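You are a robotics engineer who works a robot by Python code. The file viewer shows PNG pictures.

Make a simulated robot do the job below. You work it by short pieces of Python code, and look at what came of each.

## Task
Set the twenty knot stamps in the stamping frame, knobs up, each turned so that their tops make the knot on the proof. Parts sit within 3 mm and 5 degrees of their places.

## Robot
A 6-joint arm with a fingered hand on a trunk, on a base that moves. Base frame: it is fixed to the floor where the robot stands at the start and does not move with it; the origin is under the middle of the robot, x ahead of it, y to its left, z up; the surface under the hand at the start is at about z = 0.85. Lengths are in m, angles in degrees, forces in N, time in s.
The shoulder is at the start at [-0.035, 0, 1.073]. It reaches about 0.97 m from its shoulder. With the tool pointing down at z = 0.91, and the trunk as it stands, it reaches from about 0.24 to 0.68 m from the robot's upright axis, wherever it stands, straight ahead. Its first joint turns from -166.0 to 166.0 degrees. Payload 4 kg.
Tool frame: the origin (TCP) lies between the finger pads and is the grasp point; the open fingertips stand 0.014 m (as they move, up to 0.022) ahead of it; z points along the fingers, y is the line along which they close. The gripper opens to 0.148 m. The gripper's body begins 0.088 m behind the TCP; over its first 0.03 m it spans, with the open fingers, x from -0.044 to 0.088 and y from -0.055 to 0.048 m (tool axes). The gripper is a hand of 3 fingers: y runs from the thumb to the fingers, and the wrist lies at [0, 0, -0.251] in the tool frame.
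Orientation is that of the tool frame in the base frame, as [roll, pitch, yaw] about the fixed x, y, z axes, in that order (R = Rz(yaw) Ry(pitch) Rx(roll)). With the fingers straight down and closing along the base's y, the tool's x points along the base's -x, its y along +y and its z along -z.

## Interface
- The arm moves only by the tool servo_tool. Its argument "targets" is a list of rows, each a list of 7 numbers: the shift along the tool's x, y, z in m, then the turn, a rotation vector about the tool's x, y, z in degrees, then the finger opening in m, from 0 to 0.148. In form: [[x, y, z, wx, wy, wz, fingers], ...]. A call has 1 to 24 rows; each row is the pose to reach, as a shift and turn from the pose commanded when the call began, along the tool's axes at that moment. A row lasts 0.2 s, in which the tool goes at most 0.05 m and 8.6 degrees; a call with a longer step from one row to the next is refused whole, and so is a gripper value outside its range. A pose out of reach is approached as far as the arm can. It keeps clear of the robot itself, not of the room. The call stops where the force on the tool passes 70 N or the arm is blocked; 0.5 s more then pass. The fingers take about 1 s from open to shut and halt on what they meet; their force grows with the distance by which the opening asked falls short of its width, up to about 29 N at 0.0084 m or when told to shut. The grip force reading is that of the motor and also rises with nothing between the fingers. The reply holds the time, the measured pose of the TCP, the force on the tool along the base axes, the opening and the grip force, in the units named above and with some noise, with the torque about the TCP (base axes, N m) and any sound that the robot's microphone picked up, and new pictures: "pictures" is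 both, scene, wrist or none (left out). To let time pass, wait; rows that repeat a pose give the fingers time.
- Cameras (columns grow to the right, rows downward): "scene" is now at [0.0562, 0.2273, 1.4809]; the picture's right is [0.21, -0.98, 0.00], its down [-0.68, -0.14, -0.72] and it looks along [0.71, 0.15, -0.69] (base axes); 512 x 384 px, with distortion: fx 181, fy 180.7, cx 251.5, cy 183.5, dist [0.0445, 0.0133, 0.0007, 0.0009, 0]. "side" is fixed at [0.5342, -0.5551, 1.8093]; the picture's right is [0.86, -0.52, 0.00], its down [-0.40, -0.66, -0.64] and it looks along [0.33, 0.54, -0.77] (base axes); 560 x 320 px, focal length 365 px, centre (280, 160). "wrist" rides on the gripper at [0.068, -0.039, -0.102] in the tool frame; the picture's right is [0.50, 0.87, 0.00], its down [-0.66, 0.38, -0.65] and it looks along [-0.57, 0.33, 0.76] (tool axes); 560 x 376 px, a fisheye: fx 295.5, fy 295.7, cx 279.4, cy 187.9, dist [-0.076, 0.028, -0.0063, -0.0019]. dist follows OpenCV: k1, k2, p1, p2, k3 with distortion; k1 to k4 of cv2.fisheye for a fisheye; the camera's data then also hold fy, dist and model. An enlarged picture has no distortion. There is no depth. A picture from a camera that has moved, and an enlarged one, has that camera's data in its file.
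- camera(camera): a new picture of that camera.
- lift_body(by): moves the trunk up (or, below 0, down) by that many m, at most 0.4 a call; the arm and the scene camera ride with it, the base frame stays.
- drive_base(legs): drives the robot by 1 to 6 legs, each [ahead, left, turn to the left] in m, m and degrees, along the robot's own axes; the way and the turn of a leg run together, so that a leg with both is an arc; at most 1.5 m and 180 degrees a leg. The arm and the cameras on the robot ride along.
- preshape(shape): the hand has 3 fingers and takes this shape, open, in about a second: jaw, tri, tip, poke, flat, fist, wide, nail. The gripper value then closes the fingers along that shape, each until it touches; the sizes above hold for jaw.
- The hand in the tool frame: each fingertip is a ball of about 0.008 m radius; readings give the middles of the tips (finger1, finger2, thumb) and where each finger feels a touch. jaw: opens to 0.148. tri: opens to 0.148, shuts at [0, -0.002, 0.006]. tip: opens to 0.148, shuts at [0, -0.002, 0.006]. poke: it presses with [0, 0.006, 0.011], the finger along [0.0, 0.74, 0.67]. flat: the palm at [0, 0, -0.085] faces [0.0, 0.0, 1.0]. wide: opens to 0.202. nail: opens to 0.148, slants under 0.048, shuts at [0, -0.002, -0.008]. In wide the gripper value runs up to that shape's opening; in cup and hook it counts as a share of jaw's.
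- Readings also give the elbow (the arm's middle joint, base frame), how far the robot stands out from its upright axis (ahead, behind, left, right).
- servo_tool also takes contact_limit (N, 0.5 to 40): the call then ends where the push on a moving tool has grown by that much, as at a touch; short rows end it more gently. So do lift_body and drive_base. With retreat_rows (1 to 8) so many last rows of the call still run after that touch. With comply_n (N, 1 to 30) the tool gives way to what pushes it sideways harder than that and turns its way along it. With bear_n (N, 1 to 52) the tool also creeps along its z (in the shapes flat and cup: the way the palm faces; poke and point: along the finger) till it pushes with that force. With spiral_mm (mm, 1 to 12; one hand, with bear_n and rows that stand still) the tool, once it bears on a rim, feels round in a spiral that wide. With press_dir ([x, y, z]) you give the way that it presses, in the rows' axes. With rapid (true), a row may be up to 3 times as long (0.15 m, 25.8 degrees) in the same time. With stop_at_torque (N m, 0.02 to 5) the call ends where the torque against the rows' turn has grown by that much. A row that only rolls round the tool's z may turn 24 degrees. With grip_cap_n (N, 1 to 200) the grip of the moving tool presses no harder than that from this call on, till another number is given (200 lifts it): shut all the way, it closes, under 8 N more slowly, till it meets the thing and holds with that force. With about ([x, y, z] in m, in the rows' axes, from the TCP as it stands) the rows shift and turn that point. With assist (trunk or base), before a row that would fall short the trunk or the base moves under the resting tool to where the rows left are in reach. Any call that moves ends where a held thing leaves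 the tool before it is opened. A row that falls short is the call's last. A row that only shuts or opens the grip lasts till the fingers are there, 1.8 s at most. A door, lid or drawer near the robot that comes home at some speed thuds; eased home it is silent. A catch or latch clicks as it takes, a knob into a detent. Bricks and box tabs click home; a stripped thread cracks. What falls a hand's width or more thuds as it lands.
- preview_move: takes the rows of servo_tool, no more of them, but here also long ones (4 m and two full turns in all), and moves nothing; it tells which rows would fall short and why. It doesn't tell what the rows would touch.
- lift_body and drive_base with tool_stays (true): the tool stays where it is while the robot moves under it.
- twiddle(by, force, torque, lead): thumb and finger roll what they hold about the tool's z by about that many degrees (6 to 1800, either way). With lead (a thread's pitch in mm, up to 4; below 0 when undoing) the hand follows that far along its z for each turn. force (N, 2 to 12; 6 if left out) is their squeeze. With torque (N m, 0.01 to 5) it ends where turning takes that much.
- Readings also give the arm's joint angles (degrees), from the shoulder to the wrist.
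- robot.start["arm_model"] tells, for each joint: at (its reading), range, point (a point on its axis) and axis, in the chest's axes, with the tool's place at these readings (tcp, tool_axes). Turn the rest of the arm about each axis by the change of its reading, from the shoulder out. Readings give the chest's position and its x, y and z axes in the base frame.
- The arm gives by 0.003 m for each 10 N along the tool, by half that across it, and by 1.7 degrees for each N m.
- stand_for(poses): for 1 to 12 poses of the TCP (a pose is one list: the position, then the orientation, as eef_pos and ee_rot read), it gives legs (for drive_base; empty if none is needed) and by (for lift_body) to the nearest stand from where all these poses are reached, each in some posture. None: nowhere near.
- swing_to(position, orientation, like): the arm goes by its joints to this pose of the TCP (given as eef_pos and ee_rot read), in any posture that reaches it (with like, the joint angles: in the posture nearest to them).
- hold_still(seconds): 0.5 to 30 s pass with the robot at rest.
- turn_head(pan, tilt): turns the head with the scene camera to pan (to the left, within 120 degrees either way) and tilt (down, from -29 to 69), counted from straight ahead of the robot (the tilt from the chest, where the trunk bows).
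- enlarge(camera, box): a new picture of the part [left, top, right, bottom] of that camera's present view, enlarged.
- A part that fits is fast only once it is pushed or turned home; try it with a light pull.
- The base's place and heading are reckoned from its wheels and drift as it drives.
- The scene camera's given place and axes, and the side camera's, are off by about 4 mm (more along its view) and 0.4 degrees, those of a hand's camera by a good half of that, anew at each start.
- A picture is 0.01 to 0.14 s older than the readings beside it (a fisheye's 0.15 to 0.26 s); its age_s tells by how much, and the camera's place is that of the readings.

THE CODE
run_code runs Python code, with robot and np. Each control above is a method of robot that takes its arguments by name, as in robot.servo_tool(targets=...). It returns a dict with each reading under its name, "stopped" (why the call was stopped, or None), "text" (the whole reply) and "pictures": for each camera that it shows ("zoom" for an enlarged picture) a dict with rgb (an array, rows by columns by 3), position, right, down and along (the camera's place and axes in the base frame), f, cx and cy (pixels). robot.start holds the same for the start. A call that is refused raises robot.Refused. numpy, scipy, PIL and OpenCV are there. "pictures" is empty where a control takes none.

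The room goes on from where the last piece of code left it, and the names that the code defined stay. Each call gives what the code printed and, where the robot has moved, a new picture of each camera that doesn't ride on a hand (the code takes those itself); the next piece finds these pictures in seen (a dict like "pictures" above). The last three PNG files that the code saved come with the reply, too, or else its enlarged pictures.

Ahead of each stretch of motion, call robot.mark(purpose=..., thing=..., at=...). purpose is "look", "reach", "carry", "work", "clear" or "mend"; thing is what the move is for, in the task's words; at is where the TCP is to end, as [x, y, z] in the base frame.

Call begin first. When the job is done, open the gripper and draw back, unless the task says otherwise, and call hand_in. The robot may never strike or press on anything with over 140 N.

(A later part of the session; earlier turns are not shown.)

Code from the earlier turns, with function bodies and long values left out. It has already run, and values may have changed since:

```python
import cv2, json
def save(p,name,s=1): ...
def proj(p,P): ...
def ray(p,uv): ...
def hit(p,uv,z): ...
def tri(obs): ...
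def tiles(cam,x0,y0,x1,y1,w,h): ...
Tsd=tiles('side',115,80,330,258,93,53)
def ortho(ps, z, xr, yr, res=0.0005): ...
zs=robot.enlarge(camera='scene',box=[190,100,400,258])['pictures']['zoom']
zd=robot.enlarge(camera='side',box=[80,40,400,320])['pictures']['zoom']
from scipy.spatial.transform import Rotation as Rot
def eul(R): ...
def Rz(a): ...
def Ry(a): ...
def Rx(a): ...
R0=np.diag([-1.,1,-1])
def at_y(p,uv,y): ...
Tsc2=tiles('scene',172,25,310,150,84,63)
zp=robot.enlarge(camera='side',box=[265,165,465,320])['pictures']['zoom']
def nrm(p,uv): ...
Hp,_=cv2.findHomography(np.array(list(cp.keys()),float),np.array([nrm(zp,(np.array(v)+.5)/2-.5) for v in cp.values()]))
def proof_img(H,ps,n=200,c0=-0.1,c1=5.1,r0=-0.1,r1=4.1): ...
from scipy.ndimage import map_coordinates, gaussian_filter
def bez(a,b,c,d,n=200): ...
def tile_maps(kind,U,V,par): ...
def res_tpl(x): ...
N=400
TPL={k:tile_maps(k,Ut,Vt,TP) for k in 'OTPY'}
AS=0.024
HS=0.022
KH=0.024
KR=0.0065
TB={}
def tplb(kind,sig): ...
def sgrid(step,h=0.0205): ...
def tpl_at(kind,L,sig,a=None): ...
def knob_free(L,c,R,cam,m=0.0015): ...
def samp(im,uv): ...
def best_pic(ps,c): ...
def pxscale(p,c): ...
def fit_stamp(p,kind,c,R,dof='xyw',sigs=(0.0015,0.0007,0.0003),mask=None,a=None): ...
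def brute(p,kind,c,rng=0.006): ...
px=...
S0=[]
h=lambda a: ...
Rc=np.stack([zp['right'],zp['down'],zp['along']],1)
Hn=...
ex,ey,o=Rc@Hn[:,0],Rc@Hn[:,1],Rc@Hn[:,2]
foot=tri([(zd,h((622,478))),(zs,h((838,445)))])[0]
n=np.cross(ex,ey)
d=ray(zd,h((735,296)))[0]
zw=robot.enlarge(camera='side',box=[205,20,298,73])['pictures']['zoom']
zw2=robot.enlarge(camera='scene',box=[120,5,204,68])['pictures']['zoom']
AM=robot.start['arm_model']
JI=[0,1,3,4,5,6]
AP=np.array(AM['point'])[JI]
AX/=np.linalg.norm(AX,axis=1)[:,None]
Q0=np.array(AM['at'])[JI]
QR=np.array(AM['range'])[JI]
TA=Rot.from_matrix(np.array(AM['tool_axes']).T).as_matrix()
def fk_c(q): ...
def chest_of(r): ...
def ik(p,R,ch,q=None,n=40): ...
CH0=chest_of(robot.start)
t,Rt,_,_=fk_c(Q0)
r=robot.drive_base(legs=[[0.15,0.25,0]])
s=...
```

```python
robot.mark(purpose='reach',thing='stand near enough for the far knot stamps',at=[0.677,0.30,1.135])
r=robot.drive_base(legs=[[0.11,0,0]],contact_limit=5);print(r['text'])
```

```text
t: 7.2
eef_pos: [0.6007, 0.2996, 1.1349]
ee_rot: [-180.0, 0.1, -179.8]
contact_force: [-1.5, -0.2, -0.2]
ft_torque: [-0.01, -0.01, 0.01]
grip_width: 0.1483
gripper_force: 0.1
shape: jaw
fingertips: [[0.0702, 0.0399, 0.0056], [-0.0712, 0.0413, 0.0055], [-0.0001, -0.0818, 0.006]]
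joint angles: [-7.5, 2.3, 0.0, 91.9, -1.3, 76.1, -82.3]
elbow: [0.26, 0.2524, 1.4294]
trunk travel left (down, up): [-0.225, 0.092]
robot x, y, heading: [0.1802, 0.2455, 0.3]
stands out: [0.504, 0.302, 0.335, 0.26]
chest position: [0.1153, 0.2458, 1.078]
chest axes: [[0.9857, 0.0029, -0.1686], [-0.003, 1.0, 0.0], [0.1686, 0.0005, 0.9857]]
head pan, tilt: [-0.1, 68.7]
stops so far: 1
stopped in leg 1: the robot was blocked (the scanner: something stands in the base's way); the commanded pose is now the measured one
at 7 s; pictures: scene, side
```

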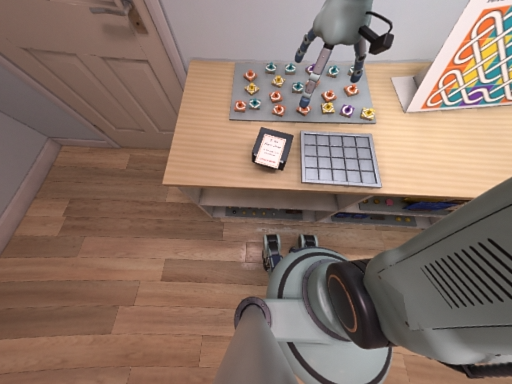

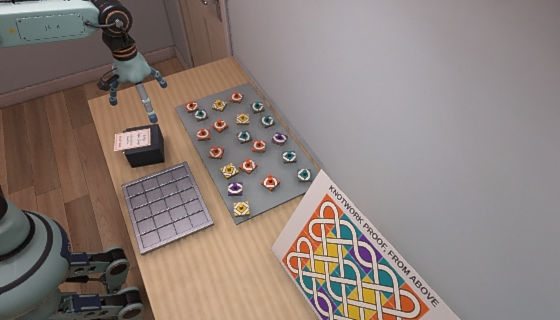

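```python
last=r
def cur(r=None):
    r=r or last; return np.array(r['eef_pos']),Rot.from_euler('xyz',r['ee_rot'],degrees=True).as_matrix()
def row(p,R,g,base=None):
    p0,Rc=base or cur(); return list(map(float,Rc.T@(np.array(p)-p0)))+list(map(float,Rot.from_matrix(Rc.T@R).as_rotvec(degrees=True)))+[float(g)]
for x,t in [(0.83,0),(0.85,0),(0.86,0),(0.87,0),(0.88,0),(0.90,0),(0.93,0),(0.96,25),(0.97,25),(0.98,25),(1.0,25),(1.0,30),(1.0,35),(1.01,35),(1.02,40)]:
    s=robot.preview_move(targets=[row([x,0.246,0.888],Ry(-t)@R0,0.05)]);print(x,t,s['text'].split('\n')[0],np.round(ik([x,0.246,0.888],Ry(-t)@R0,chest_of(last))[0],0))
```

```text
0.83 0 every row is in reach [  0.  52.  48.   0.  70. -90.]
0.85 0 every row is in reach [  0.  58.  36.   0.  77. -90.]
0.86 0 every row is in reach [  0.  62.  27.   0.  81. -90.]
0.87 0 would fall short: row 1 (row 1: the arm is stretched; short by 0.006 m and 0.0 degrees; the last pose is in reach with the trunk moved by 0.05 m; with assist the robot looks for a place from which the rows are in reach) [  0.  69.  12.   0.  89. -90.]
0.88 0 would fall short: row 1 (row 1: the arm is stretched; short by 0.021 m and 0.0 degrees; the last pose is in reach with the trunk moved by 0.05 m; with assist the robot looks for a place from which the rows are in reach) [  0.  73.   4.   0.  92. -90.]
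0.9 0 would fall short: row 1 (row 1: the arm is stretched; short by 0.048 m and 0.0 degrees; no clear posture reaches the last pose from here; it does with the base 0.1 m ahead and 0.0 to the left; it does with the tool turned by [21.0, -21.0, 0.0] degrees about the base axes; with assist the robot looks for a place from which the rows are in reach) [  0.  73.   4.   0.  92. -90.]
0.93 0 would fall short: row 1 (row 1: the arm is stretched; short by 0.089 m and 0.0 degrees; no clear posture reaches the last pose from here; it does with the base 0.2 m ahead and 0.0 to the left; it does with the tool turned by [0.0, -30.0, 0.0] degrees about the base axes; with assist the robot looks for a place from which the rows are in reach) [  0.  74.   3.   0.  92. -90.]
0.96 25 every row is in reach [  0.  60.  34.   0.  51. -90.]
0.97 25 every row is in reach [  0.  66.  24.   0.  56. -90.]
0.98 25 would fall short: row 1 (row 1: the arm is stretched; short by 0.012 m and 1.0 degrees; the last pose is in reach with the trunk moved by 0.05 m; with assist the robot looks for a place from which the rows are in reach) [  0.  69.  16.   0.  60. -90.]
1.0 25 would fall short: row 1 (row 1: the arm is stretched; short by 0.045 m and 2.0 degrees; no clear posture reaches the last pose from here; it does with the base 0.1 m ahead and 0.0 to the left; it does with the tool turned by [0.0, -30.0, 0.0] degrees about the base axes; with assist the robot looks for a place from which the rows are in reach) [  0.  75.   5.   0.  65. -90.]
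1.0 30 would fall short: row 1 (row 1: the arm is stretched; short by 0.011 m and 1.0 degrees; the last pose is in reach with the trunk moved by 0.05 m; with assist the robot looks for a place from which the rows are in reach) [  0.  70.  16.   0.  54. -90.]
1.0 35 every row is in reach [  0.  63.  33.   0.  39. -90.]
1.01 35 every row is in reach [  0.  68.  21.   0.  45. -90.]
1.02 40 every row is in reach [  0.  65.  31.   0.  34. -90.]
at 7 s; pictures: scene, side
```

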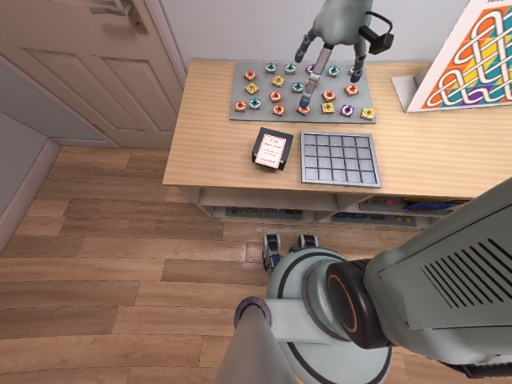

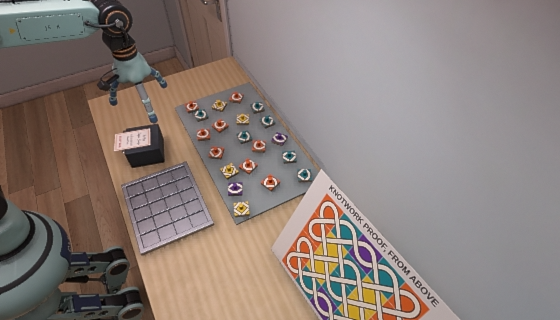

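```python
for x,t in [(0.883,0),(0.887,0),(0.891,0),(0.895,0),(0.985,25),(0.99,25),(0.995,25),(1.005,30),(1.01,30),(1.015,30),(1.02,30)]:
    s=robot.preview_move(targets=[row([x,0.246,0.888],Ry(-t)@R0,0.05)]);print(x,t,s['text'].split('\n')[0][50:190])
zf=robot.enlarge(camera='scene',box=[296,126,384,192])['pictures']['zoom'];save(zf,'a.png',2)
zg=robot.enlarge(camera='side',box=[150,185,220,225])['pictures']['zoom'];save(zg,'b.png',2)
zh=robot.enlarge(camera='side',box=[85,40,190,130])['pictures']['zoom'];save(zh,'c.png',2)
```

```text
0.883 0 ed; short by 0.024 m and 0.0 degrees; no clear posture reaches the last pose from here; it does with the base 0.1 m ahead and 0.0 to the lef
0.887 0 ed; short by 0.03 m and 0.0 degrees; no clear posture reaches the last pose from here; it does with the base 0.1 m ahead and 0.0 to the left
0.891 0 ed; short by 0.035 m and 0.0 degrees; no clear posture reaches the last pose from here; it does with the base 0.1 m ahead and 0.0 to the lef
0.895 0 ed; short by 0.04 m and 0.0 degrees; no clear posture reaches the last pose from here; it does with the base 0.1 m ahead and 0.0 to the left
0.985 25 ed; short by 0.02 m and 1.0 degrees; the last pose is in reach with the trunk moved by 0.05 m; with assist the robot looks for a place from 
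0.99 25 ed; short by 0.028 m and 1.0 degrees; no clear posture reaches the last pose from here; it does with the base 0.1 m ahead and 0.0 to the lef
0.995 25 ed; short by 0.036 m and 2.0 degrees; no clear posture reaches the last pose from here; it does with the base 0.1 m ahead and 0.0 to the lef
1.005 30 ed; short by 0.02 m and 1.0 degrees; the last pose is in reach with the trunk moved by 0.05 m; with assist the robot looks for a place from 
1.01 30 ed; short by 0.028 m and 2.0 degrees; no clear posture reaches the last pose from here; it does with the base 0.1 m ahead and 0.0 to the lef
1.015 30 ed; short by 0.037 m and 2.0 degrees; no clear posture reaches the last pose from here; it does with the base 0.1 m ahead and 0.0 to the lef
1.02 30 ed; short by 0.046 m and 3.0 degrees; no clear posture reaches the last pose from here; it does with the base 0.1 m ahead and 0.0 to the lef
at 7 s; pictures: scene, side, a.png, b.png, c.png
```

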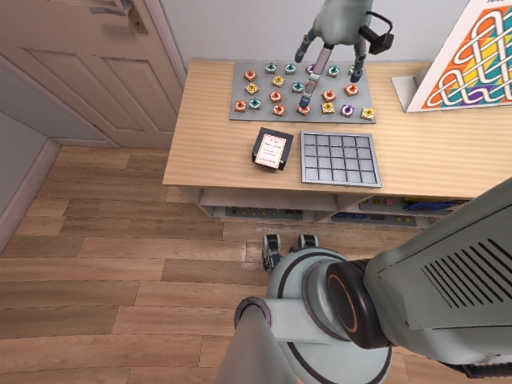

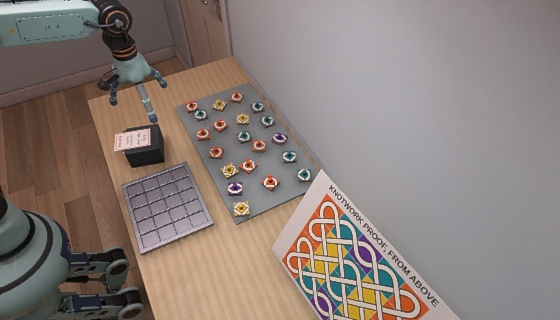

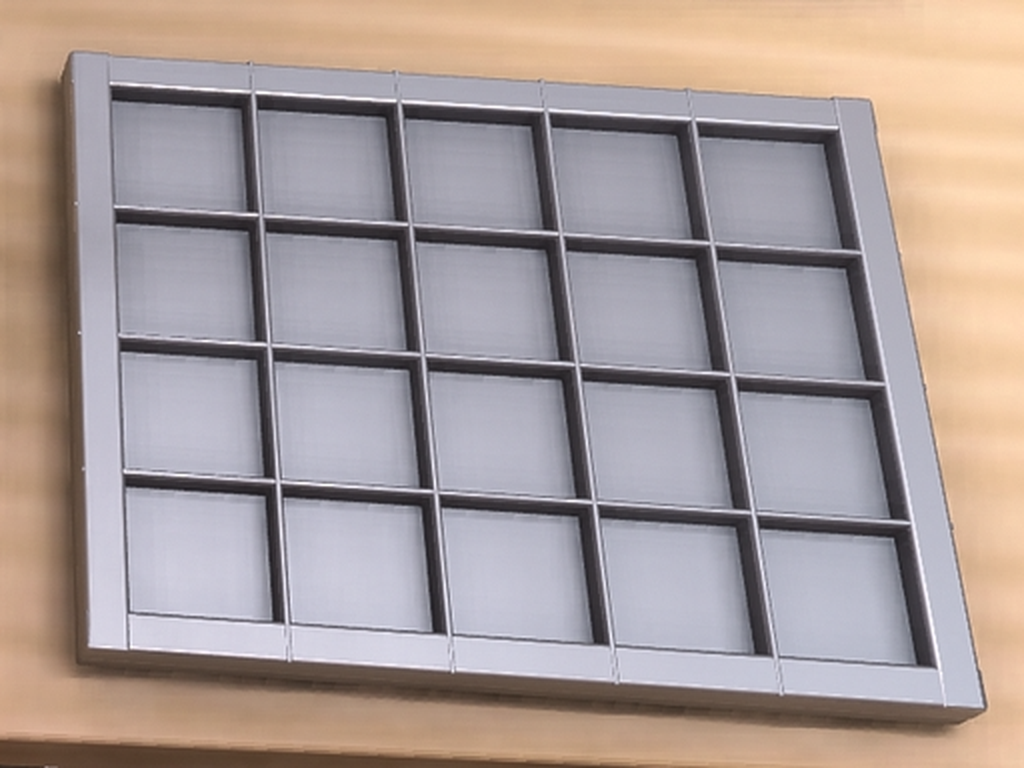

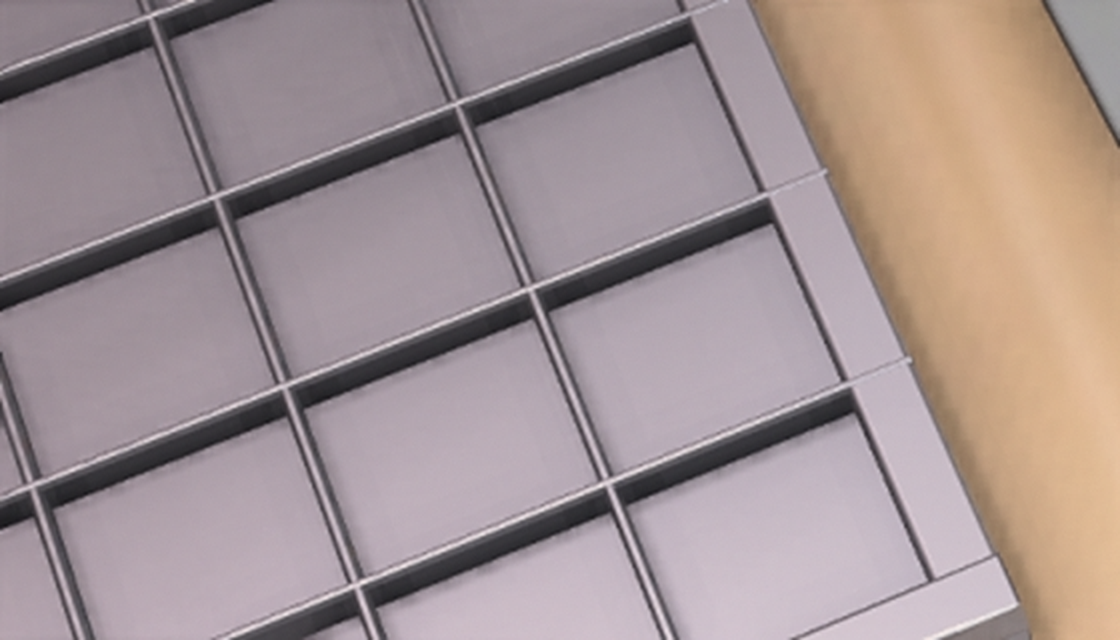

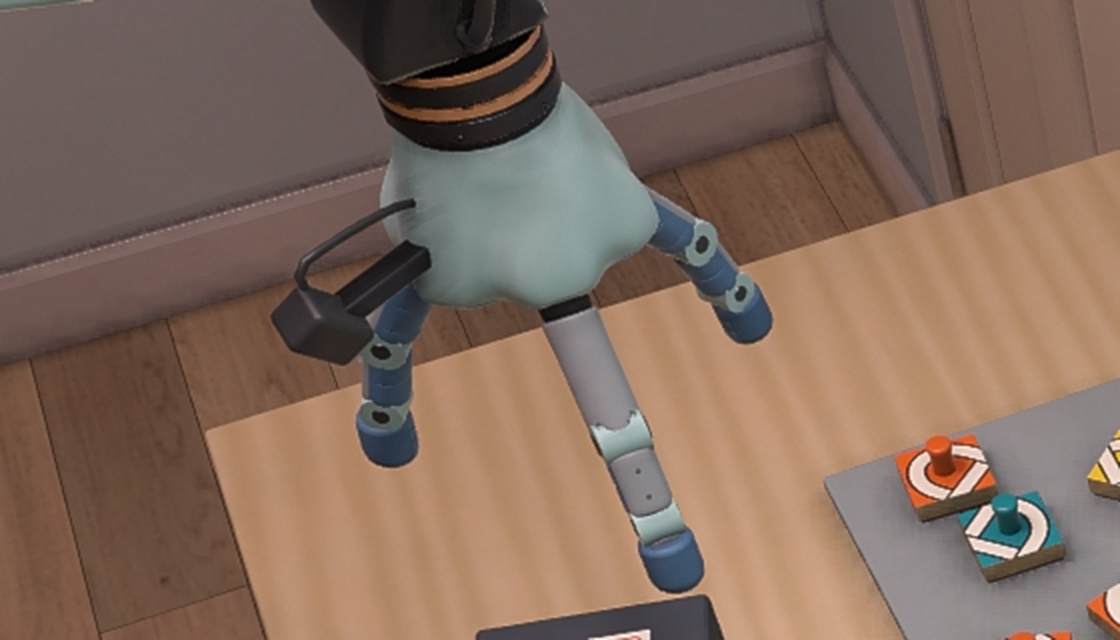

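```python
robot.mark(purpose='reach',thing='stand tall to reach the far knot stamps',at=last['eef_pos'])
last=robot.lift_body(by=0.09,tool_stays=True);print(last['text'])
CH=chest_of(last);SH=CH[0]+CH[1]@AP[1];print('shoulder',SH)
```

```text
t: 9.3
eef_pos: [0.5992, 0.2989, 1.1343]
ee_rot: [-180.0, 0.1, -179.8]
contact_force: [0.0, -0.7, -1.0]
ft_torque: [0.0, -0.03, 0.05]
grip_width: 0.1483
gripper_force: 0.1
shape: jaw
fingertips: [[0.0702, 0.0399, 0.0056], [-0.0712, 0.0413, 0.0055], [-0.0001, -0.0818, 0.006]]
joint angles: [-7.2, 7.7, 0.0, 108.3, -0.6, 59.9, -82.5]
elbow: [0.2848, 0.2573, 1.5246]
trunk travel left (down, up): [-0.315, 0.002]
robot x, y, heading: [0.18, 0.2455, 0.3]
stands out: [0.503, 0.26, 0.335, 0.26]
chest position: [0.142, 0.2459, 1.1679]
chest axes: [[0.9973, 0.003, -0.0731], [-0.003, 1.0, 0.0], [0.0731, 0.0002, 0.9973]]
head pan, tilt: [-0.1, 68.7]
stops so far: 1
shoulder [0.1719196  0.24598988 1.16570695]
at 9 s; pictures: scene, side
```

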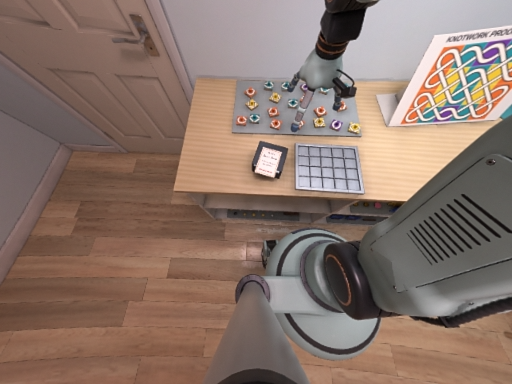

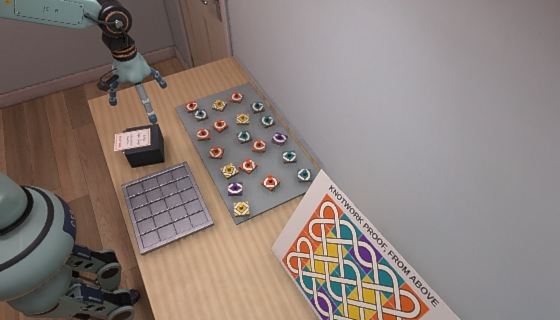

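```python
zq=robot.enlarge(camera='scene',box=[375,20,512,130])['pictures']['zoom'];save(zq,'a.png',2)
r=robot.camera(camera='wrist');w0=r['pictures']['wrist'];print(r['text']);save(w0,'b.png',2)
def zoom_at(cam,full,P,rad,minw=None):
    P=np.array(P,float);uv=proj(full,P+rad*np.array([[1,0,0],[-1,0,0],[0,1,0],[0,-1,0],[.7,.7,0],[.7,-.7,0],[-.7,.7,0],[-.7,-.7,0]]))
    H,W=full['rgb'].shape[:2];lo=np.maximum(uv.min(0),0);hi=np.minimum(uv.max(0),[W,H])
    return robot.enlarge(camera=cam,box=[int(lo[0]),int(lo[1]),int(hi[0]),int(hi[1])])['pictures']['zoom']
zw=zoom_at('wrist',w0,[0.77,0.35,0.868],0.08);save(zw,'c.png',2);print({k:v for k,v in zw.items() if k!='rgb'})
```

```text
taken
{'position': array([0.5323, 0.2587, 1.2362]), 'right': array([-0.5022,  0.8648, -0.0018]), 'down': array([0.6537, 0.3809, 0.6538]), 'along': array([ 0.5661,  0.3272, -0.7566]), 'f': 1586.8, 'cx': 423.0, 'cy': 492.5, 'age_s': 0.221}
at 9 s; pictures: a.png, b.png, c.png
```

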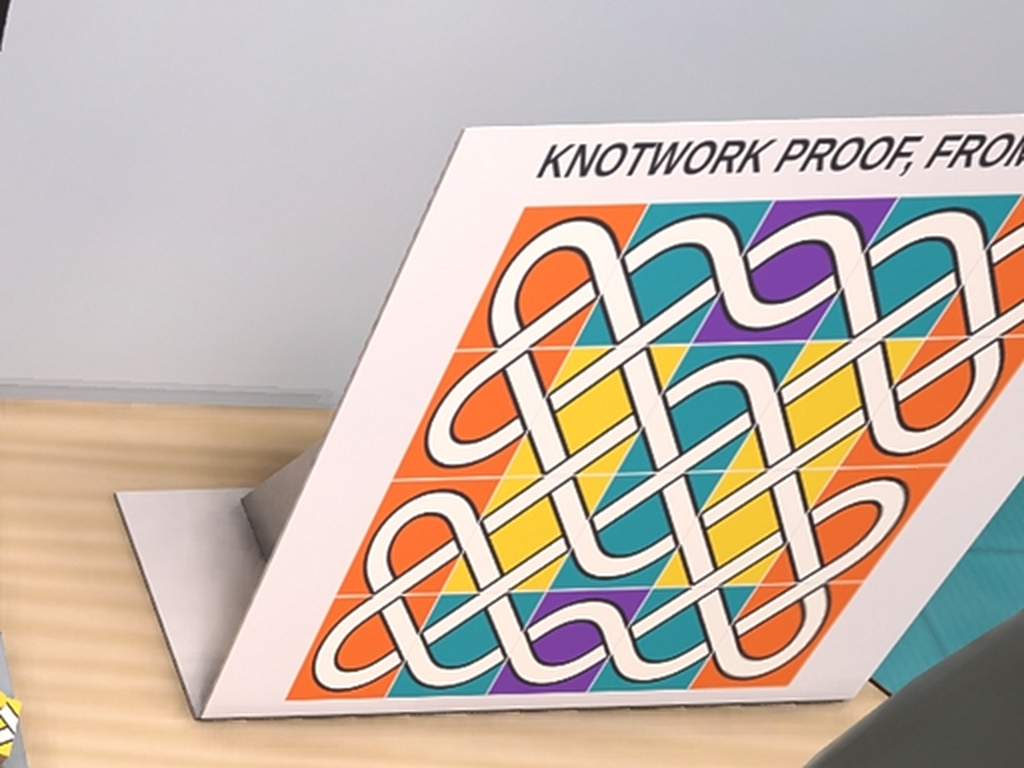

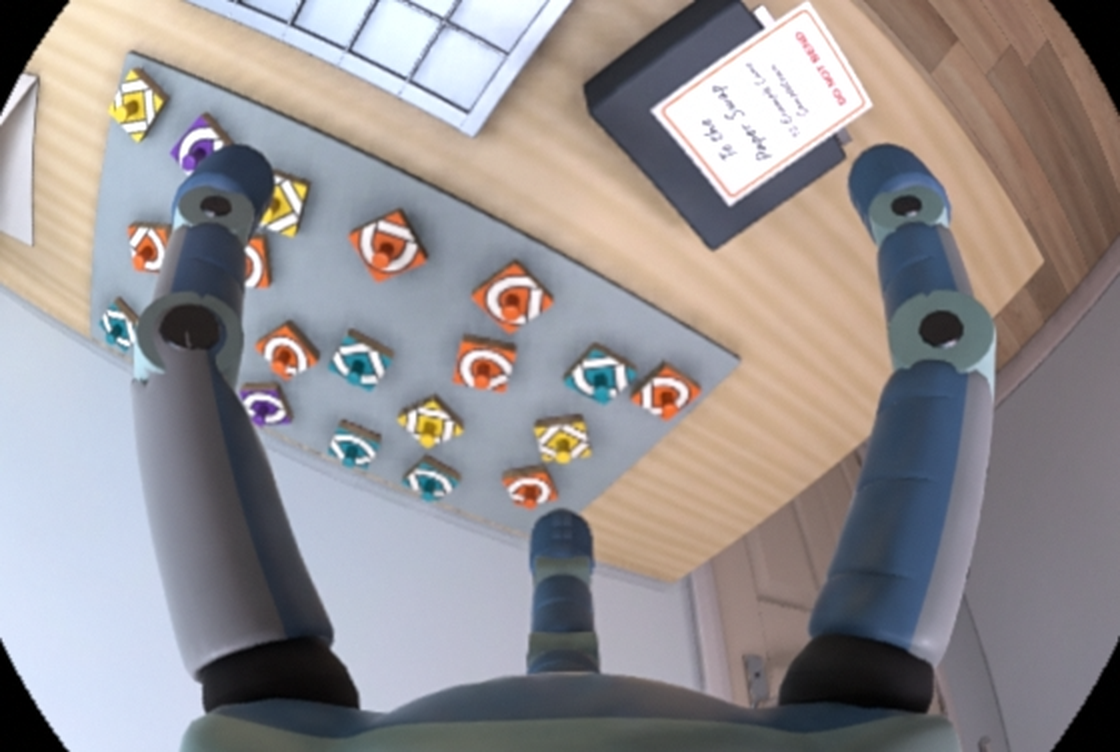

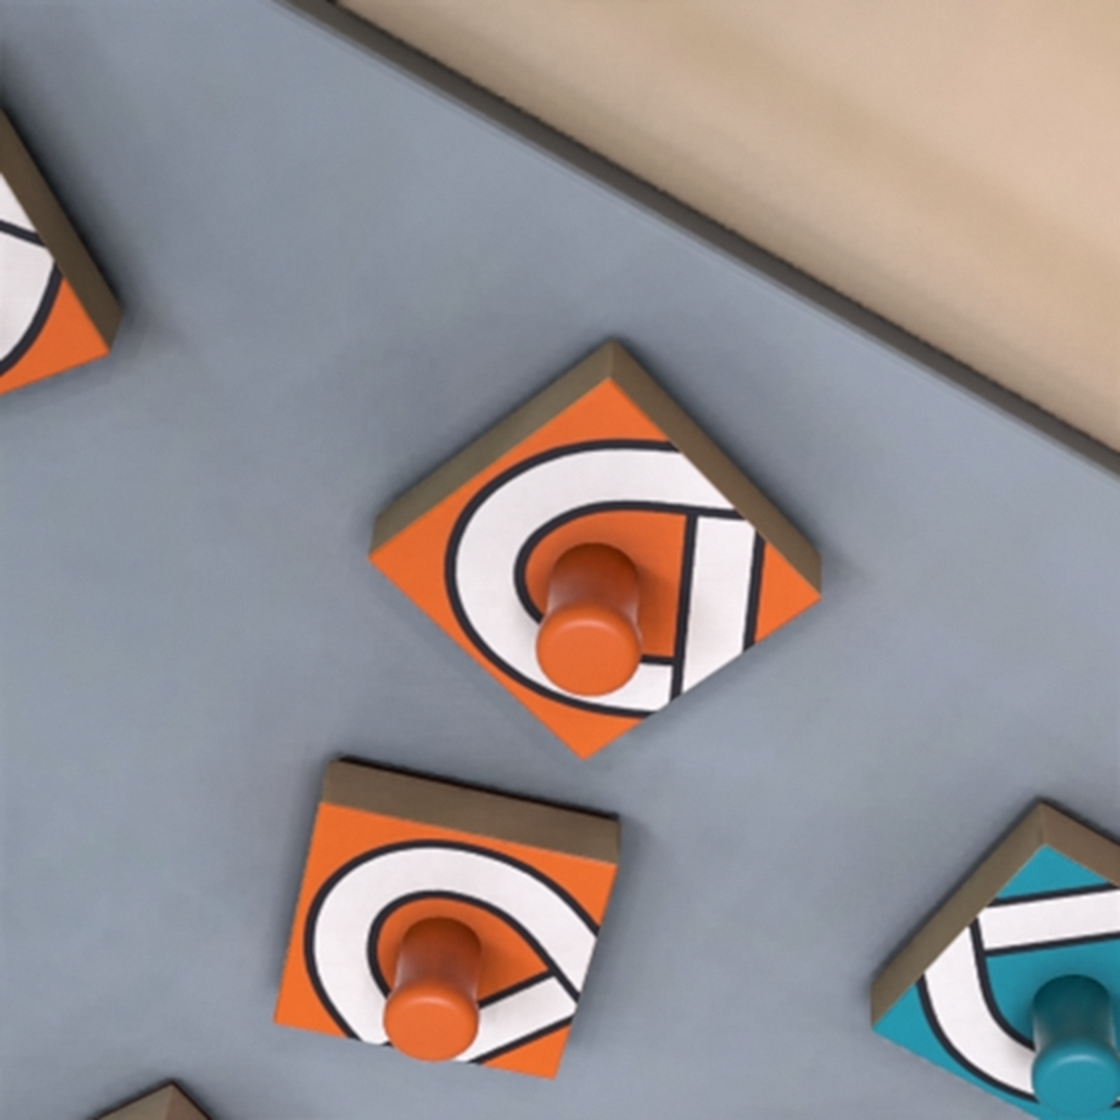

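```python
AS=0.0243
ST=[dict(k=k,c=(f['c']+f2['c'])/2,yaw=(f['yaw']+f2['yaw'])/2) for k,f,f2 in S0]
C=hit(zw,h([(612,378),(371,555),(585,760),(821,597)]),0.868);print('side',np.linalg.norm(C-np.roll(C,1,0),axis=1))
def height_at(p,uv,xy):
    d=ray(p,uv)[0];t=((np.array(xy)-p['position'][:2])@d[:2])/(d[:2]@d[:2]);return p['position'][2]+t*d[2]
print('bottom',height_at(zw,h((614,339)),C[0,:2]),'knob top',height_at(zw,h((590,655)),C.mean(0)[:2]))
print('knob dia',np.linalg.norm(np.diff(hit(zw,h([(536,650),(643,650)]),0.89),axis=0)),np.linalg.norm(np.diff(hit(zw,h([(551,585),(640,585)]),0.87),axis=0)))
OBS=[]
for i in (0,1,2,6,7,8,9,12,13,14,15,16,19):
    s=ST[i];z=zoom_at('wrist',w0,s['c'],0.05);c,R,sc=brute(z,s['k'],s['c'],0.008);f=fit_stamp(z,s['k'],c,R,'xywa');OBS.append((i,z,f))
    print(i,s['k'],((f['c']-s['c'])*1e3).round(1),round((f['yaw']-s['yaw']+45)%90-45,1),round(f['a'],4),round(f['err']),round(f['bad'],2))
```

```text
side [0.04394034 0.0441217  0.04451763 0.04436225]
bottom 0.8578156815912445 knob top 0.8866863404097519
knob dia 0.014141669083168617 0.012243501858169022
0 O [-3.8  0.9  0. ] 1.1 0.0247 8 0.01
1 T [-2.4  0.1  0. ] 0.3 0.0247 7 0.01
2 T [-1.9 -0.9  0. ] 0.4 0.0247 5 0.01
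6 Y [-4.9  0.3  0. ] 0.5 0.0244 8 0.01
7 Y [-3.7 -0.6  0. ] 0.3 0.0245 6 0.0
8 T [-3.7 -1.6  0. ] 0.3 0.0247 6 0.01
9 O [-2.8 -2.2  0. ] -0.2 0.0248 4 0.01
12 O [-5.  -0.9  0. ] -0.0 0.0247 7 0.01
13 O [-6.3 -0.   0. ] 0.4 0.0246 5 0.01
14 T [-5.9 -0.4  0. ] 0.4 0.0245 5 0.01
15 O [-5.7 -1.2  0. ] 0.4 0.0246 7 0.01
16 O [-5.2 -2.1  0. ] 0.4 0.0247 7 0.03
19 Y [-4.4 -4.8  0. ] 0.2 0.0245 5 0.01
at 9 s; pictures: 157_zoom.png, 158_zoom.png, 159_zoom.png
```

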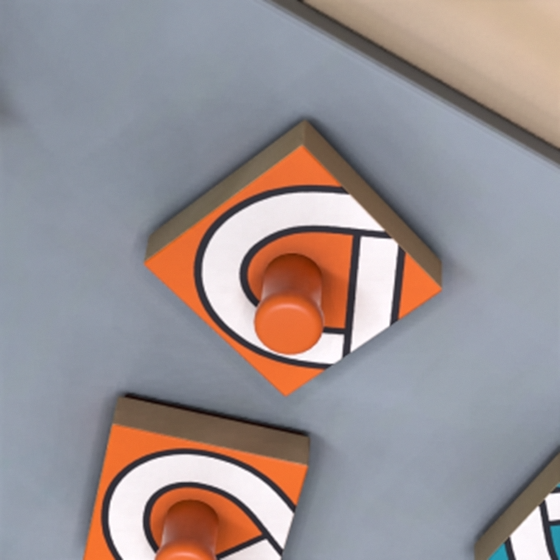

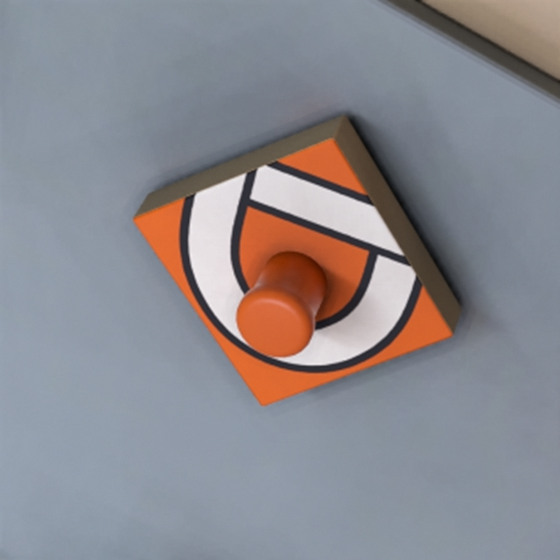

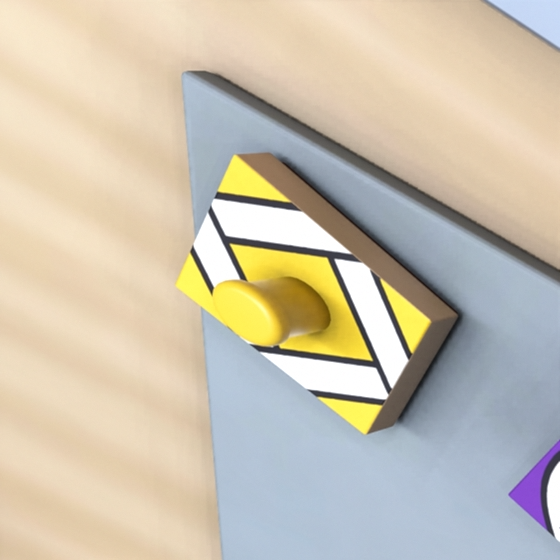

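```python
KH=0.020;KR=0.007;ZT=0.871
# map into the arm's present frame
A_=np.array([ST[i]['c'][:2] for i,z,f in OBS]);B_=np.array([hit(z,proj(z,f['c']),ZT)[0,:2] for i,z,f in OBS])
def rigid2(A,B):
    a,b=A-A.mean(0),B-B.mean(0);th=np.arctan2((a[:,0]*b[:,1]-a[:,1]*b[:,0]).sum(),(a*b).sum());Rm=Rz(np.degrees(th))[:2,:2]
    return Rm,B.mean(0)-Rm@A.mean(0),np.degrees(th)
Rm,tm,th=rigid2(A_,B_);print(th,((A_@Rm.T+tm-B_)*1e3).round(1).tolist())
for s in ST: s['c0']=s['c'].copy(); s['c']=np.r_[Rm@s['c'][:2]+tm,ZT]; s['yaw']+=th
def rv(v): return Rot.from_rotvec(v,degrees=True).as_matrix()
def ori(psi,tilt=0,az=0):
    # fingers lean toward azimuth az by tilt
    return rv(tilt*np.array([np.sin(np.radians(az)),-np.cos(np.radians(az)),0]))@Rz(psi)@R0
def split(R):
    z=R[:,2];ax=np.cross([0,0,-1.],z);s=np.linalg.norm(ax);tv=ax/max(s,1e-9)*np.degrees(np.arctan2(s,-z[2]))
    M=rv(tv).T@R@R0.T;return tv,np.degrees(np.arctan2(M[1,0],M[0,0]))
def wrap(a,m=360): return (a+m/2)%m-m/2
def qnow(): return np.array(last['joint angles'])[JI]
def ss(t): t=np.clip(t,0,1);return t*t*(3-2*t)
def trap(t,a=0.25):
    t=np.clip(t,0,1);v=1/(1-a)
    return np.where(t<a,v*t*t/(2*a),np.where(t>1-a,1-v*(1-t)**2/(2*a),v*(t-a/2)))
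def arc(p0,p1,Rf,ang,zc,g0,g1,nup=2,ndn=2,n=None):
    # up, across (turning), down: one flowing path
    p0=np.array(p0,float);p1=np.array(p1,float)
    n=n or int(np.ceil(max(np.linalg.norm((p1-p0)[:2])/0.034,ang/6.2,abs(zc-p0[2])/0.025,abs(zc-p1[2])/0.025,4)))
    while True:
        T=n+nup+ndn;out=[]
        mu=max(nup+1.5,abs(zc-p0[2])/0.026);md=max(ndn+1.5,abs(zc-p1[2])/0.026)
        for k in range(1,T+1):
            s=float(trap((k-nup)/n));z=zc+(p0[2]-zc)*(1-ss(k/mu))+(p1[2]-zc)*(1-ss((T-k)/md))
            out.append((np.r_[p0[:2]+(p1-p0)[:2]*s,z],Rf(s),g0+(g1-g0)*min(1,s*1.5)))
        P=np.array([p0]+[o[0] for o in out]);Rs=[Rf(0.)]+[o[1] for o in out]
        if T>=max(mu,md) and np.linalg.norm(np.diff(P,axis=0),axis=1).max()<0.049 and max(np.degrees(Rot.from_matrix(a.T@b).magnitude()) for a,b in zip(Rs,Rs[1:]))<8.4: return out
        n+=1
def check(path,q=None,show=True):
    q=qnow() if q is None else q;ch=chest_of(last);Q=[q];E=[]
    for p,R,g in path:
        q,e=ik(p,R,ch,q);Q.append(q);E.append(e)
    Q=np.array(Q)
    if show: print('rows',len(path),'ikerr',round(max(E),4),'qmin',Q.min(0).round(),'qmax',Q.max(0).round(),'maxstep',abs(np.diff(Q,axis=0)).max(0).round())
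    return max(E)<0.001 and abs(Q[:,5]).max()<170,Q
def brief(r): print({k:r[k] for k in ('t','eef_pos','ee_rot','contact_force','grip_width','gripper_force','joint angles','stopped')},[l for l in r['text'].split('\n') if any(w in l for w in ('sound','touch','heard','short','left the'))])
def run(path,quiet=False,**kw):
    global last
    base=cur();nch=int(np.ceil(len(path)/24));m=int(np.ceil(len(path)/nch))
    for i in range(0,len(path),m):
        ch=path[i:i+m];last=robot.servo_tool(targets=[row(p,R,g,base) for p,R,g in ch],**kw);base=ch[-1][:2]
        if last['stopped']: break
    if not quiet or last['stopped']: brief(last)
    return last
def free_path(p1,R1,g0,g1,zc,dpsi=None,start=None,**kw):
    p0,Ra=start or cur();ta,pa=split(Ra);tb,pb=split(R1);d=wrap(pb-pa) if dpsi is None else dpsi+wrap(pb-pa-dpsi)
    return arc(p0,p1,lambda s:rv(ta+(tb-ta)*s)@Rz(pa+d*s)@R0,np.hypot(d,np.linalg.norm(tb-ta)),zc,g0,g1,**kw)
s=ST[16];p1=s['c']+[0,0,0.058];p0,Ra=cur();R1=ori(-24);ta,pa=split(Ra)
path=[(np.r_[p0[:2]+(p1-p0)[:2]*trap(k/8),p0[2]+(p1-p0)[2]*trap(k/10)],Rz(pa+(-24-pa)*trap(k/8))@R0,0.148+(0.03-0.148)*min(1,k/7)) for k in range(1,11)]
check(path)
robot.mark(purpose='reach',thing='orange knot stamp',at=list(s['c']+[0,0,0.02]))
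run(path);print(last['text'])
w=robot.camera(camera='wrist')['pictures']['wrist'];save(w,'a.png',2)
z=zoom_at('wrist',w,s['c'],0.04);save(z,'b.png',2)
sd=robot.camera(camera='side')['pictures']['side'];save(zoom_at('side',sd,p1+[0,0,0.03],0.09),'c.png',2)
```

```text
0.27463423295112077 [[-0.4, -0.3], [-1.0, -0.2], [-1.1, 0.2], [0.1, -0.2], [-0.2, -0.0], [-0.1, 0.1], [-0.5, 0.3], [0.4, -0.1], [0.5, 0.0], [0.6, -0.0], [0.5, -0.2], [0.5, -0.0], [0.7, 0.5]]
rows 10 ikerr 0.0001 qmin [ -7.   8.  82.  -1.  48. -82.] qmax [ -0.  45. 108.  -0.  60. -66.] maxstep [1. 6. 5. 0. 2. 3.]
{'t': 11.8, 'eef_pos': [0.7647, 0.2497, 0.9291], 'ee_rot': [-179.8, -0.1, 155.9], 'contact_force': [0.4, -0.1, -0.8], 'grip_width': 0.0314, 'gripper_force': 0.1, 'joint angles': [-0.1, 45.3, 0.0, 82.2, 0.0, 48.5, -65.5], 'stopped': None} []
t: 11.8
eef_pos: [0.7647, 0.2497, 0.9291]
ee_rot: [-179.8, -0.1, 155.9]
contact_force: [0.4, -0.1, -0.8]
ft_torque: [0.04, -0.02, -0.01]
grip_width: 0.0314
gripper_force: 0.1
shape: jaw
fingertips: [[0.015, 0.0087, 0.0039], [-0.0141, 0.0088, 0.0042], [0.0002, -0.0236, 0.0053]]
joint angles: [-0.1, 45.3, 0.0, 82.2, 0.0, 48.5, -65.5]
elbow: [0.4796, 0.2461, 1.382]
joints allow a turn about the tool's z of: [230.0, -100.0]
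trunk travel left (down, up): [-0.315, 0.002]
robot x, y, heading: [0.1802, 0.2455, 0.3]
stands out: [0.647, 0.26, 0.334, 0.26]
chest position: [0.1416, 0.2467, 1.1688]
chest axes: [[0.9973, 0.003, -0.0734], [-0.003, 1.0, 0.0001], [0.0734, 0.0001, 0.9973]]
head pan, tilt: [-0.1, 68.7]
stops so far: 1
at 12 s; pictures: scene, side, a.png, b.png, c.png
```

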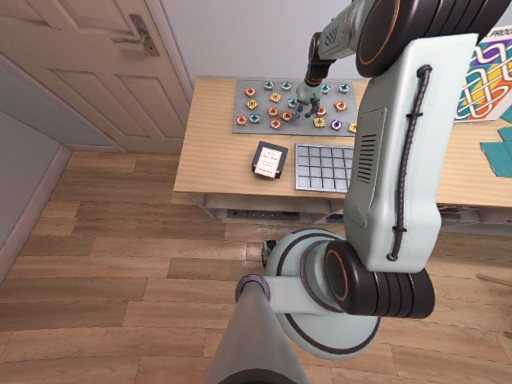

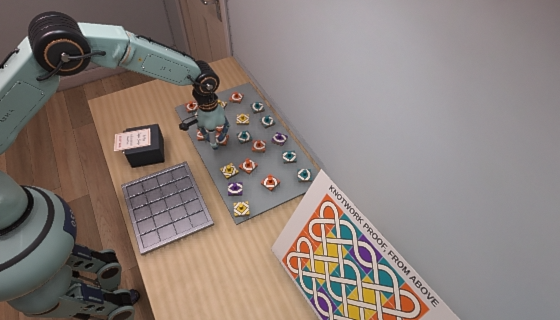

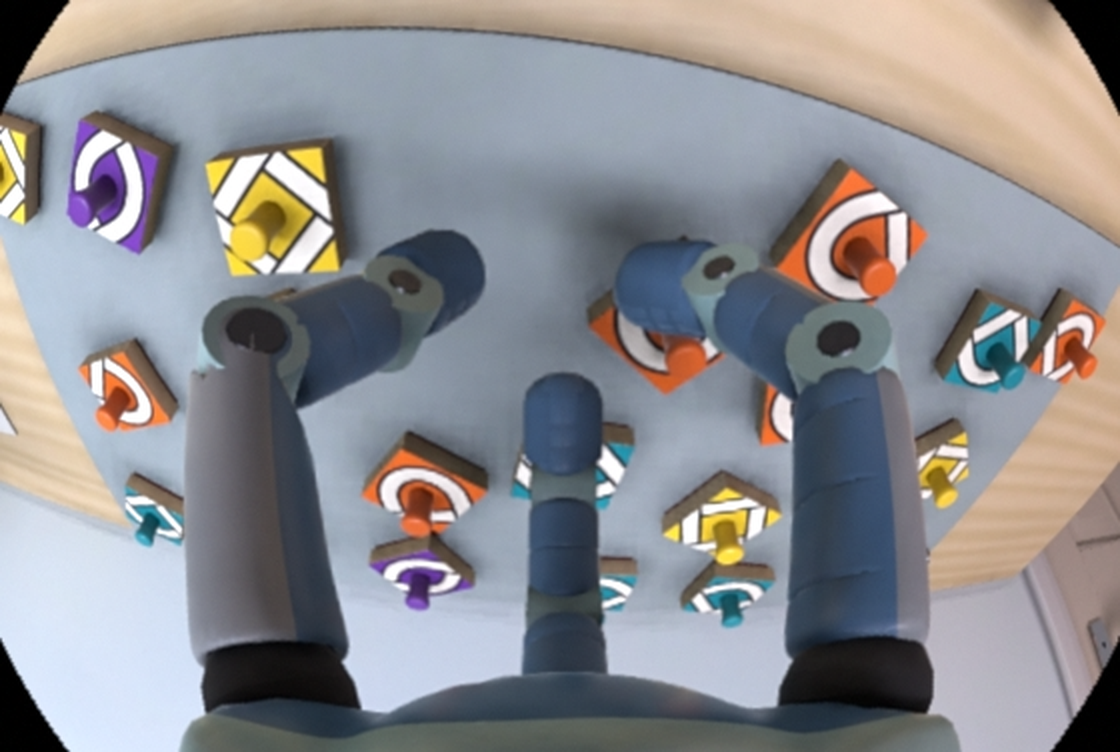

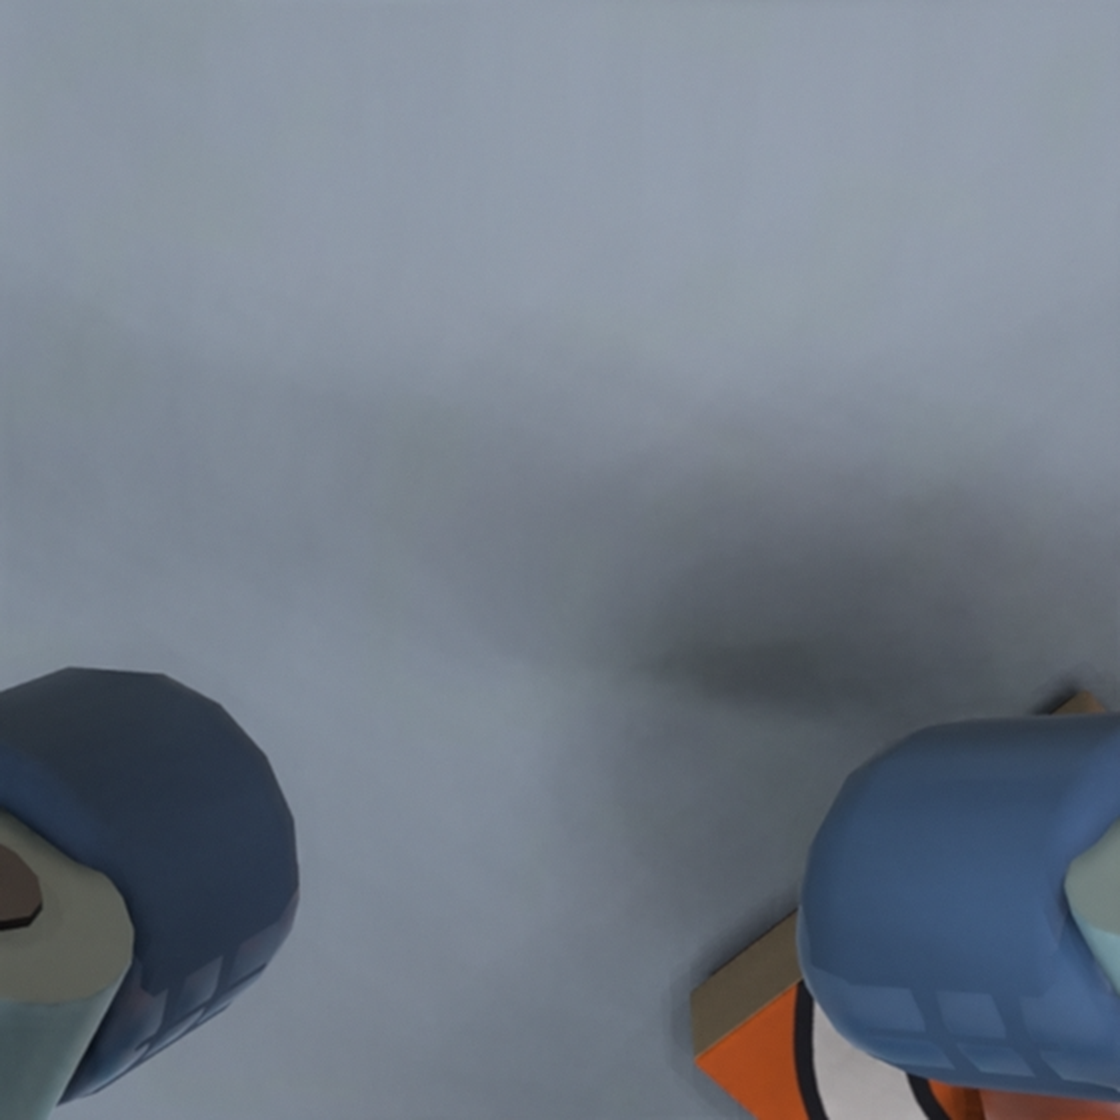

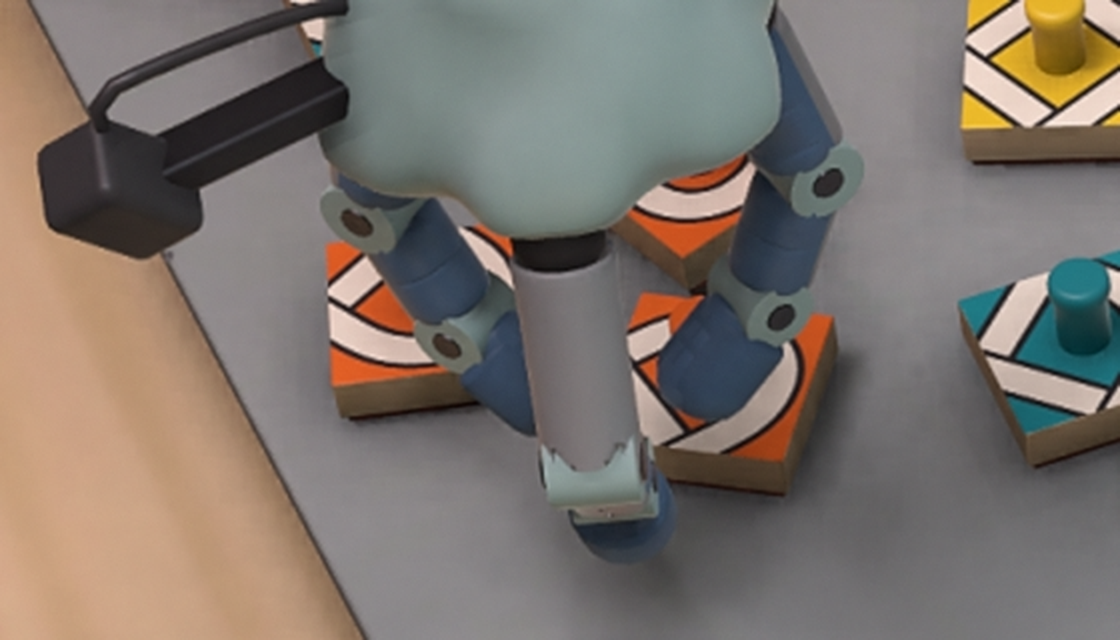

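```python
c=hit(w,h((660,325)),ZT)[0];print(c)
sc_=robot.camera(camera='scene')['pictures']['scene']
Ta=tiles('side',170,80,330,225,93,53)
Tb=tiles('scene',228,72,365,140,84,63)
save(np.vstack([ortho(Ta,ZT,(0.70,1.04),(-0.04,0.56)),ortho(Tb,ZT,(0.70,1.04),(-0.04,0.56))]),'a.png')
z=zoom_at('wrist',w,c,0.04);save(z,'b.png',1.5)
for i,(k,f,f2) in enumerate(S0):
    g=fit_stamp(best_pic(Ta,f['c']),k,f['c'],f['R']);print(i,((g['c']-f['c'])*1e3).round(1),round(wrap(g['yaw']-f['yaw']),1),round(g['err']),round(g['bad'],2))
```

```text
[0.7975892  0.28695005 0.871     ]
0 [-0.1  0.   0. ] 0.1 13 0.03
1 [0. 0. 0.] -0.0 10 0.01
2 [0. 0. 0.] -0.0 9 0.0
3 [-0.  -0.1  0. ] 0.5 11 0.02
4 [-0.1 -0.1  0. ] 0.0 9 0.02
5 [0. 0. 0.] -0.1 8 0.03
6 [-0.1  0.   0. ] -0.1 32 0.19
7 [-0.   0.1  0. ] -0.2 13 0.05
8 [-0.1  0.   0. ] -0.1 9 0.0
9 [-0.1 -0.   0. ] 0.3 9 0.0
10 [0. 0. 0.] 0.1 9 0.02
11 [-0.1 -0.1  0. ] 0.1 10 0.01
12 [-0.4  0.1  0. ] -3.3 44 0.31
13 [-0. -0.  0.] 0.0 11 0.02
14 [-1.9 -3.9  0. ] -8.2 20 0.24
15 [-0.1  0.2  0. ] 0.6 29 0.18
16 [-6.3  1.   0. ] -30.0 6 0.02
17 [0.  0.1 0. ] -0.3 11 0.01
18 [-0.1 -0.   0. ] 0.2 8 0.0
19 [-0.   0.1  0. ] -0.3 9 0.04
at 12 s; pictures: a.png, b.png
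```

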